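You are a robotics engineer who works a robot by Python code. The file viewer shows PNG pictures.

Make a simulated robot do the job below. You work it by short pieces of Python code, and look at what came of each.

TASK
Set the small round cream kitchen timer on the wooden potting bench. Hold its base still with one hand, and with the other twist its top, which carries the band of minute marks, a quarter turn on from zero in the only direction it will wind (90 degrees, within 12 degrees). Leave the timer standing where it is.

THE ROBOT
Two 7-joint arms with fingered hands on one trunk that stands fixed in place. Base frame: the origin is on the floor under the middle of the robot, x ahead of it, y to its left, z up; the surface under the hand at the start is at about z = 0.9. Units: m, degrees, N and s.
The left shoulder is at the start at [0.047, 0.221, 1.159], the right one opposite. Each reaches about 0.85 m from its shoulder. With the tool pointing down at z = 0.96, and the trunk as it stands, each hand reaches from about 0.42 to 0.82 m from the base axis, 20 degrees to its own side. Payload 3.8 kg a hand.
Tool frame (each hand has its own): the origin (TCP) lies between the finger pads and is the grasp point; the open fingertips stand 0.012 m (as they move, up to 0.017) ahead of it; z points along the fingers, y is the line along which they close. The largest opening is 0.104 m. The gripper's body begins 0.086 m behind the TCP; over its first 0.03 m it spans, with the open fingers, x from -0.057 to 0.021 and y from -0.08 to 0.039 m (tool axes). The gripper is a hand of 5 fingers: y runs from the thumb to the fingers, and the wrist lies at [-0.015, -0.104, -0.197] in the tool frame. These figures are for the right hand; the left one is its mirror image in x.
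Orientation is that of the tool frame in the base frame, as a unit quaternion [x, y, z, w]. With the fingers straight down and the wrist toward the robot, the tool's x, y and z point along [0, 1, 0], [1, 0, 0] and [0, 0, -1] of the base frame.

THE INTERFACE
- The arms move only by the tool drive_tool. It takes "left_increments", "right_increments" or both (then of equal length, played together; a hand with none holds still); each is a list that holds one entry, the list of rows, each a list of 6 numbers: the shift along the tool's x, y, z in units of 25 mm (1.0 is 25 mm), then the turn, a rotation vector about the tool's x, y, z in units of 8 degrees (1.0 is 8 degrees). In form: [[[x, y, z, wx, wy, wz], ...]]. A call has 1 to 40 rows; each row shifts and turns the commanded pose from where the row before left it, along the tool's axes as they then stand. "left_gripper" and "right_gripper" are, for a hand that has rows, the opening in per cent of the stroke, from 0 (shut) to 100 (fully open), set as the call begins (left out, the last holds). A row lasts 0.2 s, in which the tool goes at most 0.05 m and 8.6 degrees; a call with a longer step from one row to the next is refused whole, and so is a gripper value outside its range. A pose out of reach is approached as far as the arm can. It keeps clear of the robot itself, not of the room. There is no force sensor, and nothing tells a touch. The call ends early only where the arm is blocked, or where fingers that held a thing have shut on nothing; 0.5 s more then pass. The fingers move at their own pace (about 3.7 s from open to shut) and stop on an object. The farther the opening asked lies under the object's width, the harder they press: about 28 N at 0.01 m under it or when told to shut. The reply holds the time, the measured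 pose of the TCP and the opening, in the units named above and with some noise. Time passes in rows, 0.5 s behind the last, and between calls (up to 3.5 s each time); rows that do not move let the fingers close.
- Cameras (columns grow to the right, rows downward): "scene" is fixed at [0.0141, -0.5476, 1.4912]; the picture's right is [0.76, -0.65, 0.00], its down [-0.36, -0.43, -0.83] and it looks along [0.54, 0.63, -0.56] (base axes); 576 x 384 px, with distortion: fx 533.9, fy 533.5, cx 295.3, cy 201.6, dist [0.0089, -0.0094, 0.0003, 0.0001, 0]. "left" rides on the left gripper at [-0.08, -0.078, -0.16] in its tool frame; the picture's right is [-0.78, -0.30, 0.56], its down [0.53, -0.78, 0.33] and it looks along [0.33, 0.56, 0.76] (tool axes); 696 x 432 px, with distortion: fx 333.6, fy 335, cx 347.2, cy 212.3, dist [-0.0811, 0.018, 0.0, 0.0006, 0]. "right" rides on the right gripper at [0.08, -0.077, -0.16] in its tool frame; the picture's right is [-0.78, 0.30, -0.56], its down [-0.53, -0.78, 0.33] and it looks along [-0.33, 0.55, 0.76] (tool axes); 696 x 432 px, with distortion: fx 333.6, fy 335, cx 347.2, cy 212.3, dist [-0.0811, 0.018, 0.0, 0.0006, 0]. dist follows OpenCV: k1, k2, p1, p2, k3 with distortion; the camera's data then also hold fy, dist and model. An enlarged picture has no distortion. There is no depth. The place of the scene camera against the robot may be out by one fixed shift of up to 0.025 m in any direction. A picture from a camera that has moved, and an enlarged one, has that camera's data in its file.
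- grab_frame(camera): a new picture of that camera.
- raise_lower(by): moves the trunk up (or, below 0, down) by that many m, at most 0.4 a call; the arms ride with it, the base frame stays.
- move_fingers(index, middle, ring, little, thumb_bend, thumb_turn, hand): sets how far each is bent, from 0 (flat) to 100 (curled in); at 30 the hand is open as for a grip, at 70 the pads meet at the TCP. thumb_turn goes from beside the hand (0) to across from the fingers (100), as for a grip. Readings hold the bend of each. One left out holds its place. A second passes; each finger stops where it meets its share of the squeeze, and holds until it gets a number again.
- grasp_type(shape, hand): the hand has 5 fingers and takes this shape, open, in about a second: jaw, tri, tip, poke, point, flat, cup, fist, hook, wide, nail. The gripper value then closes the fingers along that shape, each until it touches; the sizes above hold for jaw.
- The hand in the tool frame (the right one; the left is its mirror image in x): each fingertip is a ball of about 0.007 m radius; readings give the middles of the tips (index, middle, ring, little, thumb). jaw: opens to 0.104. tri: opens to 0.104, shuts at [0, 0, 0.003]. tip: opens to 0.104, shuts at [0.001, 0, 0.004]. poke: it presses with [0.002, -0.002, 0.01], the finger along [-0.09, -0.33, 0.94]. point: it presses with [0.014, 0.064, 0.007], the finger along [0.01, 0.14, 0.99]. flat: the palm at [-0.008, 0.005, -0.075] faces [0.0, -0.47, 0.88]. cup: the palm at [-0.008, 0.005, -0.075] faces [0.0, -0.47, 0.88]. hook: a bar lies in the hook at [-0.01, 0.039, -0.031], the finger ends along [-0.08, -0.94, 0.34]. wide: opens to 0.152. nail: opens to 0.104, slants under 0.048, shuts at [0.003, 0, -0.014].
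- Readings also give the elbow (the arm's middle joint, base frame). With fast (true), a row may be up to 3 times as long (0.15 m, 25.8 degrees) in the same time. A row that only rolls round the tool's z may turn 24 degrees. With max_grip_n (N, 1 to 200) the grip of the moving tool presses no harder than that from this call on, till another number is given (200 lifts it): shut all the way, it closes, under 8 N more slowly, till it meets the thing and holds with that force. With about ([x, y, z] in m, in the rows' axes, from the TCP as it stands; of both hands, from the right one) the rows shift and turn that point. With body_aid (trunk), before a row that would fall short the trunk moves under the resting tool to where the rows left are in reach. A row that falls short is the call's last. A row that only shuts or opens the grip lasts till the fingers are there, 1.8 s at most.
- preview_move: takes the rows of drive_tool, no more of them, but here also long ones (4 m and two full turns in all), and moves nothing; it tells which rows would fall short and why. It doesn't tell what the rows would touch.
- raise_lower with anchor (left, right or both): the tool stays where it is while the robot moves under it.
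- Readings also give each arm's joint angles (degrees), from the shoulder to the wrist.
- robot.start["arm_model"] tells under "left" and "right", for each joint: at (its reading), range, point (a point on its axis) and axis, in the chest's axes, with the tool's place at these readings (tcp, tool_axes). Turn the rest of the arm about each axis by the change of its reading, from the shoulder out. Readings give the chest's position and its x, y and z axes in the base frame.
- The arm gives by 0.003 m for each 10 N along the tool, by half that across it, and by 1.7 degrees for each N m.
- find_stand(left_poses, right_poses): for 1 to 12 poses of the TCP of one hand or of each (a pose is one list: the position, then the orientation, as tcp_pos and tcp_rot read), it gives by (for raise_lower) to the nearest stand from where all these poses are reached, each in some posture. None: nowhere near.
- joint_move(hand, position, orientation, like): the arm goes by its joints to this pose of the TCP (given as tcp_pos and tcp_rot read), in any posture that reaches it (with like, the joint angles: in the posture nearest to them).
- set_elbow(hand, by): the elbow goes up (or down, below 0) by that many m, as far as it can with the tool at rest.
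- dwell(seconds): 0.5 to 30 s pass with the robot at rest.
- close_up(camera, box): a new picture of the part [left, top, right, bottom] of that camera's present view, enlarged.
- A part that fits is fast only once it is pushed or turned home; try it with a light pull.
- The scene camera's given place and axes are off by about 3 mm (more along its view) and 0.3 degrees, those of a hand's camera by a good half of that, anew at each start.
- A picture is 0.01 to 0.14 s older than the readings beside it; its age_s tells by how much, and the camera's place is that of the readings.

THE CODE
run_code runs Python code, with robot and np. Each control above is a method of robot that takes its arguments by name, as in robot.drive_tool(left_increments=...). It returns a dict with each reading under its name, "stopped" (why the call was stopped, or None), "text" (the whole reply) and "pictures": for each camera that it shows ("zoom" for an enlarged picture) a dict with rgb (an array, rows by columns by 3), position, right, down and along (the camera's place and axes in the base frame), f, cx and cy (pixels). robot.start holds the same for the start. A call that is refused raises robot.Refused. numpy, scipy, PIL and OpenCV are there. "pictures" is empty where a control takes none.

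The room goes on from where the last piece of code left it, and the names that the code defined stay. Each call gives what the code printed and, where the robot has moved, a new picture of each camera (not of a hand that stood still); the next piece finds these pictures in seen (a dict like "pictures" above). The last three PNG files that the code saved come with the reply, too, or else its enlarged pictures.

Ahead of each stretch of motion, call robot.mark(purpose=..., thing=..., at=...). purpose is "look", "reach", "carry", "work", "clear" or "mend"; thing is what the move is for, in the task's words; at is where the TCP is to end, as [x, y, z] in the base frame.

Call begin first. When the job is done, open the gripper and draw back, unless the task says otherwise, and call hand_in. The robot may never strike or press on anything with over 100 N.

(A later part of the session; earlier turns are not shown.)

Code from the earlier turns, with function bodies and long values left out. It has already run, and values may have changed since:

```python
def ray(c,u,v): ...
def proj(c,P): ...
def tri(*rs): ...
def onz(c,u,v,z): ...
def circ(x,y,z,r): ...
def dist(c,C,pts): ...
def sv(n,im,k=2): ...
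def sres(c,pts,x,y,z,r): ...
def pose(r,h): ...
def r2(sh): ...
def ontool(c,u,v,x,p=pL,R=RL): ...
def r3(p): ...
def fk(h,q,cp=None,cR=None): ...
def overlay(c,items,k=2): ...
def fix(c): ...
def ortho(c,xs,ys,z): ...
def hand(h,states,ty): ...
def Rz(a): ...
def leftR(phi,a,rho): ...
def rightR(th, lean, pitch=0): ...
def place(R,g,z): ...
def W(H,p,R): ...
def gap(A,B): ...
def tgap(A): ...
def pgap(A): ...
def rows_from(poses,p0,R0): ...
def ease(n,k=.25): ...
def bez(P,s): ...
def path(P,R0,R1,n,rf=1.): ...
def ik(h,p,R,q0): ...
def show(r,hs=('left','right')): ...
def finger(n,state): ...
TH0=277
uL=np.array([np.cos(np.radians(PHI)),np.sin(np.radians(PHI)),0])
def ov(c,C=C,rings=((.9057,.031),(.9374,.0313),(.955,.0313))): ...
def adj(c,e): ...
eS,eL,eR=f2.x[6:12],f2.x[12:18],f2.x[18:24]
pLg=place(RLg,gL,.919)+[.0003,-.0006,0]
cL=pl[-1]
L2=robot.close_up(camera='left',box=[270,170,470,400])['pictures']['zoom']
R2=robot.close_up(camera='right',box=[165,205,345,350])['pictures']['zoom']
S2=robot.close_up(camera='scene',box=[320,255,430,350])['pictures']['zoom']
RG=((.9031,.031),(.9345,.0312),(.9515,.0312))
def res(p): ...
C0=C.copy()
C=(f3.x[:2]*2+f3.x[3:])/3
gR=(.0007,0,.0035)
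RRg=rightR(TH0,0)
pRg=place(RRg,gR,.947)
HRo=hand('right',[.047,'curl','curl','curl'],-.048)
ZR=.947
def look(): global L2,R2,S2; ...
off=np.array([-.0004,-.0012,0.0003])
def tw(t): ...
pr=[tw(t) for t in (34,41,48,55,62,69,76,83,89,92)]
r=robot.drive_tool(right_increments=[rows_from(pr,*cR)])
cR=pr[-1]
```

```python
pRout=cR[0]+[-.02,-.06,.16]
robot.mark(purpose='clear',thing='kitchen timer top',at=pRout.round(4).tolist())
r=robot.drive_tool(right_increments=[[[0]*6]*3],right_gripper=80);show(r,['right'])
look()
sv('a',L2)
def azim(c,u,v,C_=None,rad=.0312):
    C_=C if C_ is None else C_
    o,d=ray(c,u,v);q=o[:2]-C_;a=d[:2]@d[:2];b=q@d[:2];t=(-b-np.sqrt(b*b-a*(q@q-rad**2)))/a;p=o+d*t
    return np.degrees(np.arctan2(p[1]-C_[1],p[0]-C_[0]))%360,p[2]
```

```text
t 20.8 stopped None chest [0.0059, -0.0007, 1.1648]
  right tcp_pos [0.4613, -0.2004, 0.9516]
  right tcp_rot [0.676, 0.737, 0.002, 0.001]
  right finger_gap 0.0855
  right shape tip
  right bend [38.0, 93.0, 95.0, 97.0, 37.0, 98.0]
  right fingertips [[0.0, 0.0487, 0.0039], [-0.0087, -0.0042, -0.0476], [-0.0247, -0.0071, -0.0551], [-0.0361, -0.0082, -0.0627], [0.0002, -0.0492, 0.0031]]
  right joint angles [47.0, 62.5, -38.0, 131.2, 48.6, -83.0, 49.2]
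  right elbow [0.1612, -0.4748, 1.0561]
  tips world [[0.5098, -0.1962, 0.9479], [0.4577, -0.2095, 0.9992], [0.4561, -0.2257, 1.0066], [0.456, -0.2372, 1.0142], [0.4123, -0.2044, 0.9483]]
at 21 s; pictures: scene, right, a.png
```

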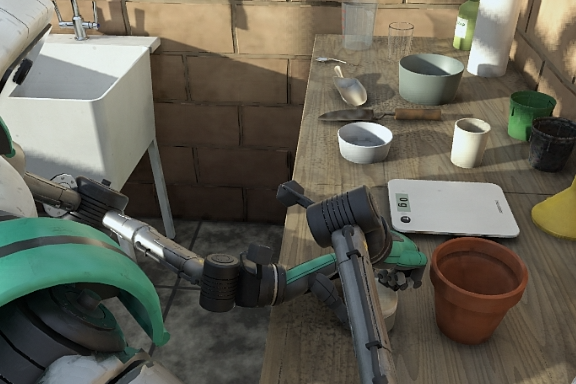

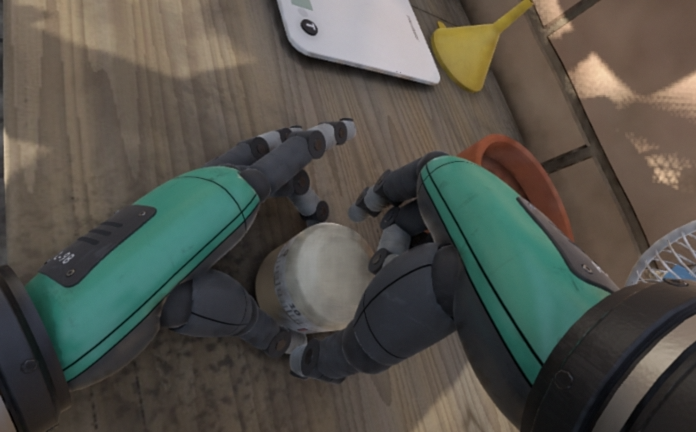

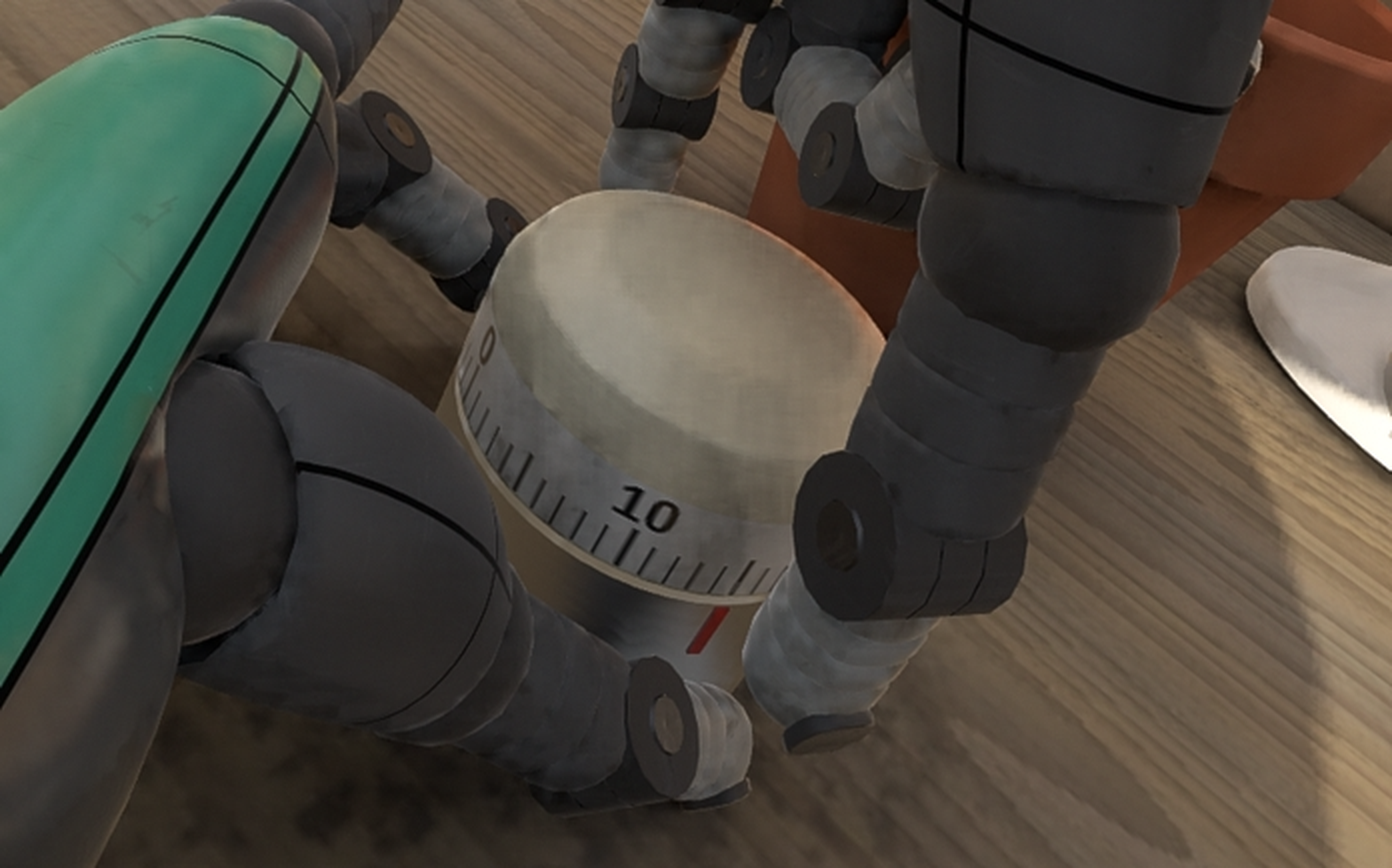

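```python
c=adj(L2,eL);print(azim(c,722/2,609/2,C+[0,-.001]),azim(c,627/2,548/2,C+[0,-.001]))
pRout=cR[0]+[0,-.07,.17]
pr=path([cR[0],cR[0]+[0,0,.14],pRout],cR[1],cR[1],9)
A=W(hand('left',['flat',.0326,'flat','flat'],-.039),*pose(r,'left'))
print([(float(gap(A,W(HRo,*b))[0]),float(pgap(W(HRo,*b))[0])) for b in pr])
rr=rows_from(pr,*cR);pv=robot.preview_move(right_increments=[rr]);print(pv['text'])
if 'every row is in reach' in pv['text']:
    robot.mark(purpose='clear',thing='kitchen timer top',at=pRout.round(4).tolist())
    r=robot.drive_tool(right_increments=[rr]);cR=pr[-1]
    pLout=pLg+uL*.13+[0,0,.09]
    robot.mark(purpose='clear',thing='kitchen timer base',at=pLout.round(4).tolist())
    r=robot.move_fingers(middle=32,thumb_bend=32,hand='left');show(r)
    L2=robot.close_up(camera='left',box=[270,170,470,400])['pictures']['zoom']
```

```text
(np.float64(189.8846811879928), np.float64(0.9328195955880607)) (np.float64(159.57685866435264), np.float64(0.939291140390986))
[(13.1, 13.1), (28.1, 19.6), (52.9, 30.5), (81.3, 39.3), (107.9, 56.5), (123.0, 73.6), (139.6, 88.2), (151.8, 95.9), (156.1, 98.0)]
every row is in reach
right fingertips at the last pose, as now bent (base frame): [[0.509, -0.266, 1.119], [0.458, -0.279, 1.171], [0.456, -0.295, 1.178], [0.456, -0.306, 1.186], [0.411, -0.274, 1.12]]
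t 24.0 stopped None chest [0.0084, 0.0006, 1.1637]
  left tcp_pos [0.4633, -0.1989, 0.9317]
  left tcp_rot [0.539, 0.653, -0.238, 0.476]
  left finger_gap 0.1353
  left shape fingers
  left bend [0.0, 32.0, 1.0, 0.0, 33.0, 100.0]
  left fingertips [[-0.0123, 0.0955, -0.0248], [0.0106, 0.0561, 0.0047], [0.0334, 0.097, -0.0235], [0.0524, 0.0766, -0.0367], [0.0126, -0.0503, 0.003]]
  left joint angles [49.8, 13.9, -79.4, 107.6, -23.8, -60.1, 134.9]
  left elbow [0.2468, 0.2617, 0.9484]
  tips world [[0.5427, -0.1551, 0.9726], [0.5176, -0.1806, 0.9317], [0.5461, -0.1339, 0.9322], [0.523, -0.1202, 0.9171], [0.418, -0.2107, 0.9092]]
  right tcp_pos [0.461, -0.2689, 1.1216]
  right tcp_rot [0.676, 0.737, 0.002, 0.001]
  right finger_gap 0.0855
  right shape tip
  right bend [38.0, 93.0, 95.0, 96.0, 37.0, 98.0]
  right fingertips [[0.0, 0.0487, 0.0039], [-0.0087, -0.0042, -0.0476], [-0.0247, -0.0071, -0.0551], [-0.037, -0.0083, -0.0614], [0.0002, -0.0492, 0.0031]]
  right joint angles [66.9, 64.2, -24.8, 121.3, 71.8, -100.0, 36.2]
  right elbow [0.1805, -0.4794, 1.1123]
  tips world [[0.5095, -0.2647, 1.1179], [0.4574, -0.278, 1.1692], [0.4558, -0.2942, 1.1766], [0.4557, -0.3066, 1.1829], [0.412, -0.2729, 1.1183]]
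at 24 s; pictures: scene, right, left, 073_zoom.png
```

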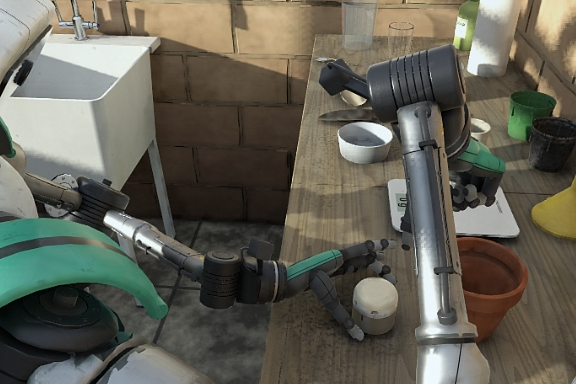

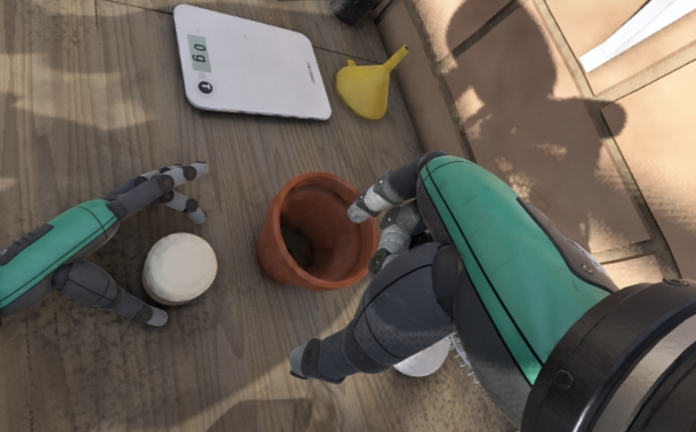

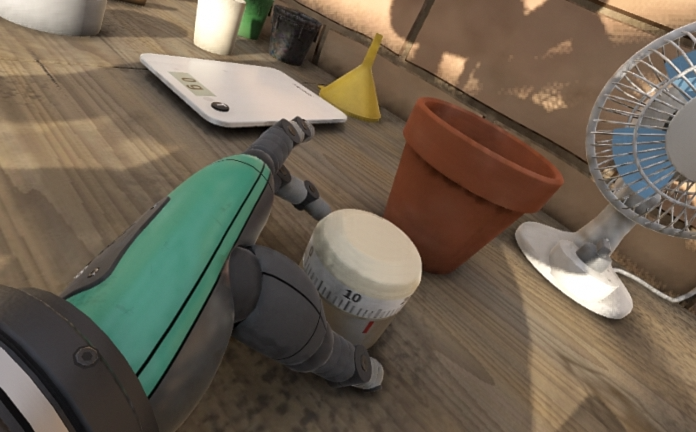

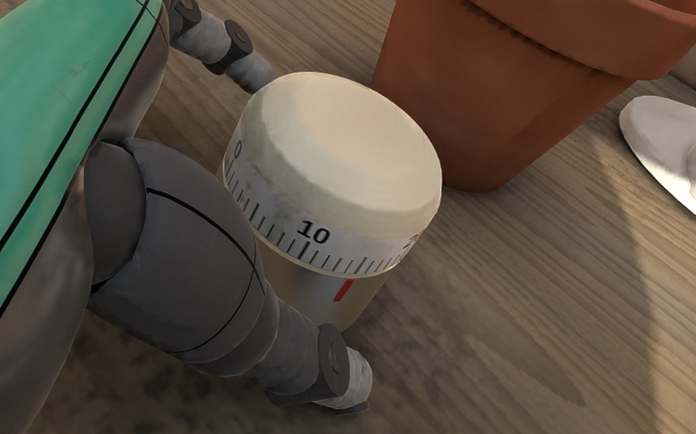

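```python
pLout=pLg+uL*.13+[0,0,.10]
pl=path([cL[0],cL[0]+uL*.01+[-.002,0,.05],pLout],cL[1],cL[1],9)
robot.mark(purpose='clear',thing='kitchen timer base',at=pLout.round(4).tolist())
r=robot.drive_tool(left_increments=[rows_from(pl,*cL)]);cL=pl[-1];show(r,['left'])
S3=robot.close_up(camera='scene',box=[330,260,426,350])['pictures']['zoom']
g=robot.grab_frame(camera='left')['pictures']['left'];u,v=proj(g,np.r_[C,.935])[0]
L3=robot.close_up(camera='left',box=[int(u-50),int(v-45),int(u+50),int(v+45)])['pictures']['zoom']
sv('a',ov(adj(S3,eS),C0,RG),1);sv('b',L3)
```

```text
t 26.3 stopped None chest [0.007, 0.0004, 1.165]
  left tcp_pos [0.4093, -0.0806, 1.0255]
  left tcp_rot [0.543, 0.652, -0.235, 0.475]
  left finger_gap 0.1515
  left shape fingers
  left bend [0.0, 32.0, 1.0, 0.0, 23.0, 100.0]
  left fingertips [[-0.0123, 0.0955, -0.0248], [0.0117, 0.0557, 0.0042], [0.0334, 0.097, -0.0235], [0.0524, 0.0766, -0.0367], [0.0305, -0.0639, -0.0073]]
  left joint angles [52.0, 37.1, -72.2, 140.7, -10.3, -69.8, 128.1]
  left elbow [0.2321, 0.3746, 0.9897]
  tips world [[0.4887, -0.0375, 1.0671], [0.4631, -0.0616, 1.0251], [0.4924, -0.016, 1.0269], [0.4693, -0.0021, 1.0118], [0.3484, -0.079, 0.9887]]
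at 26 s; pictures: scene, left, a.png, b.png
```

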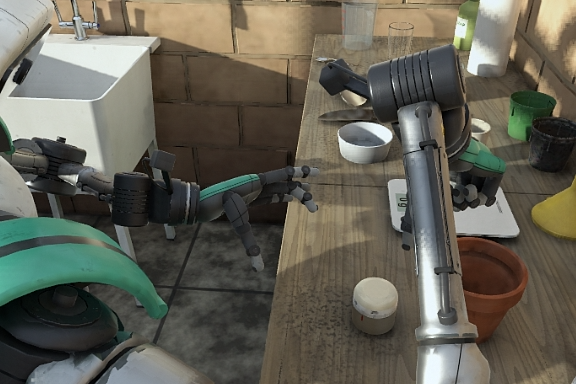

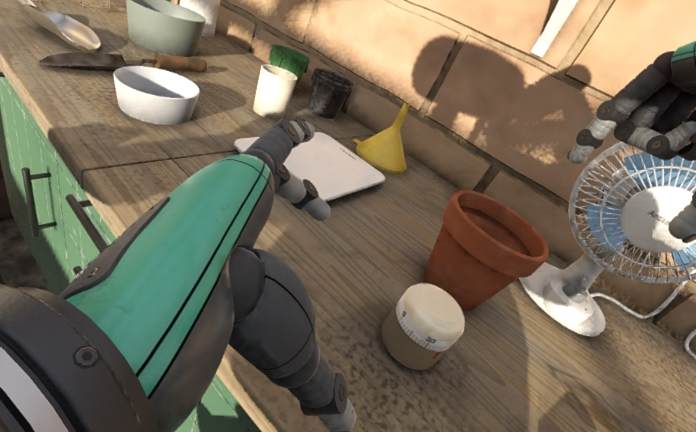

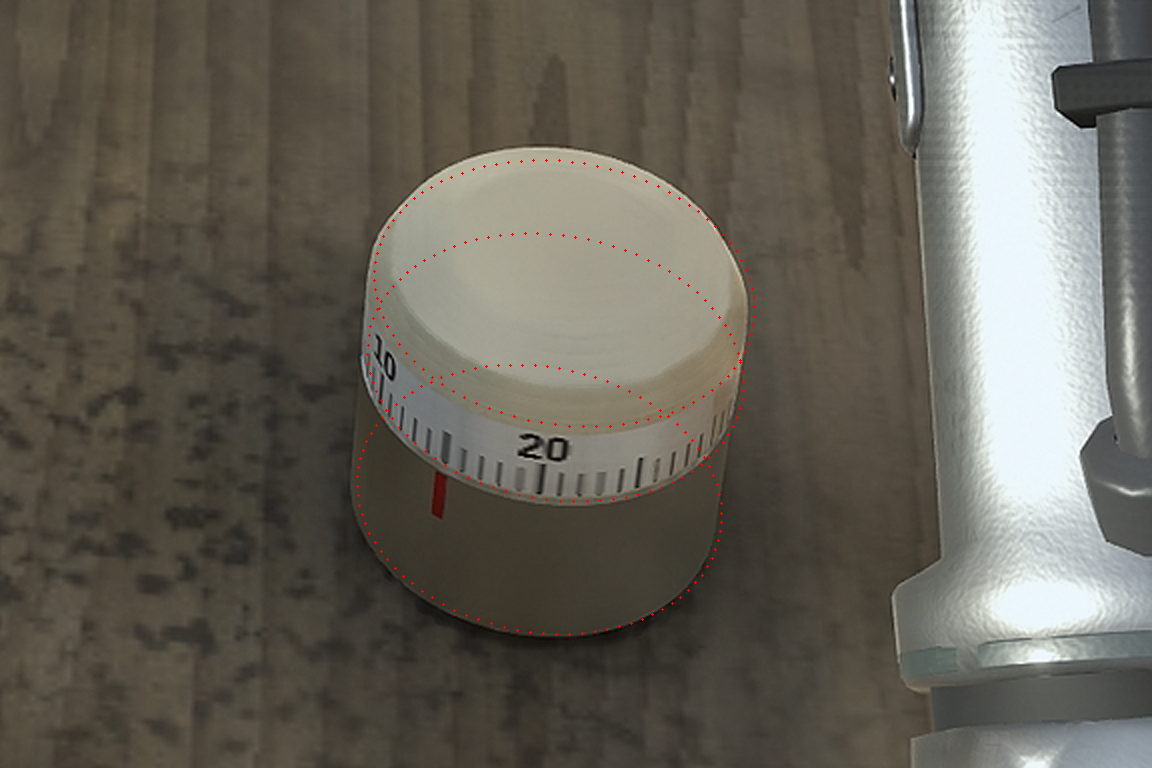

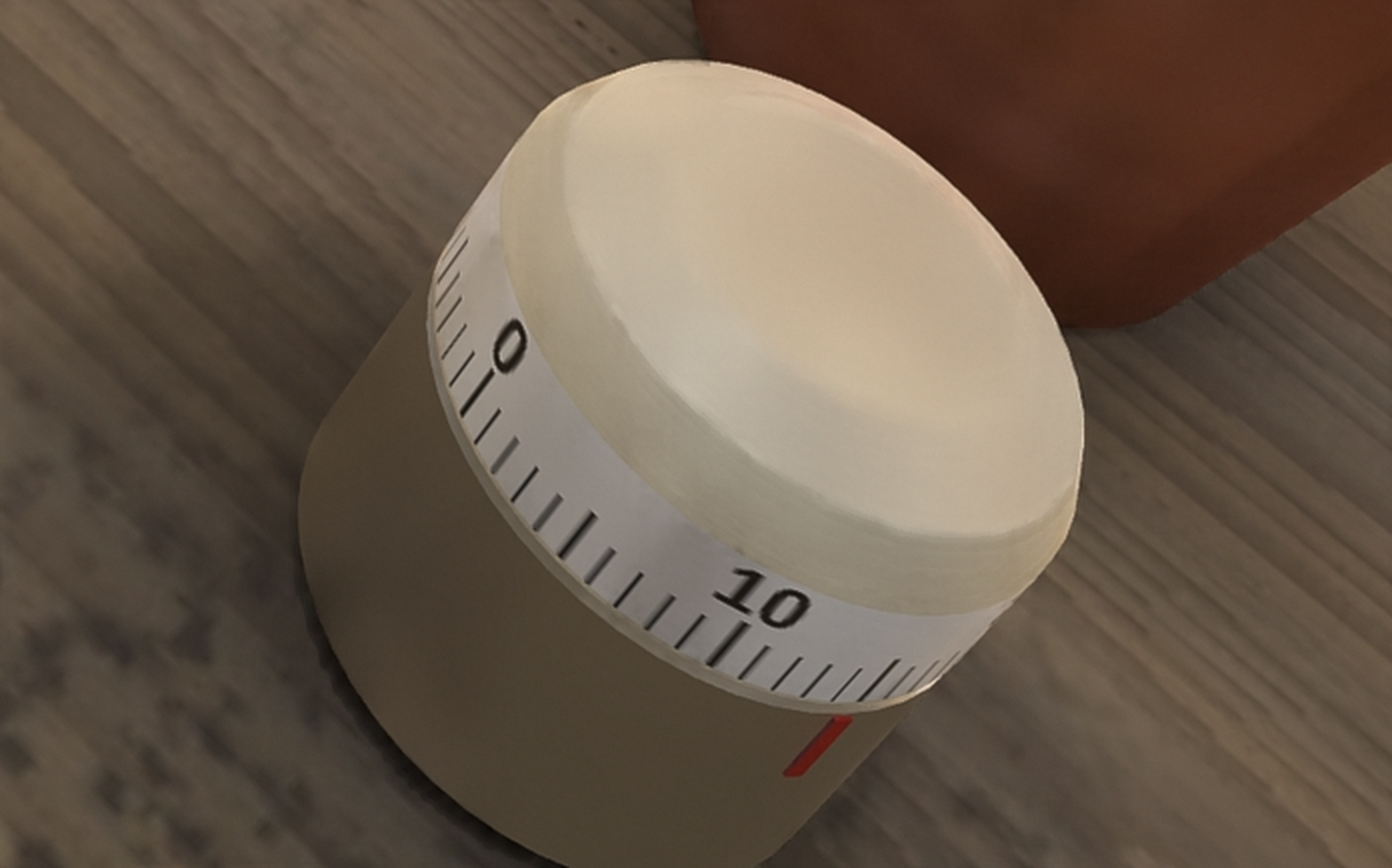

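Request:
hand_in()

```text
Handed in.
```

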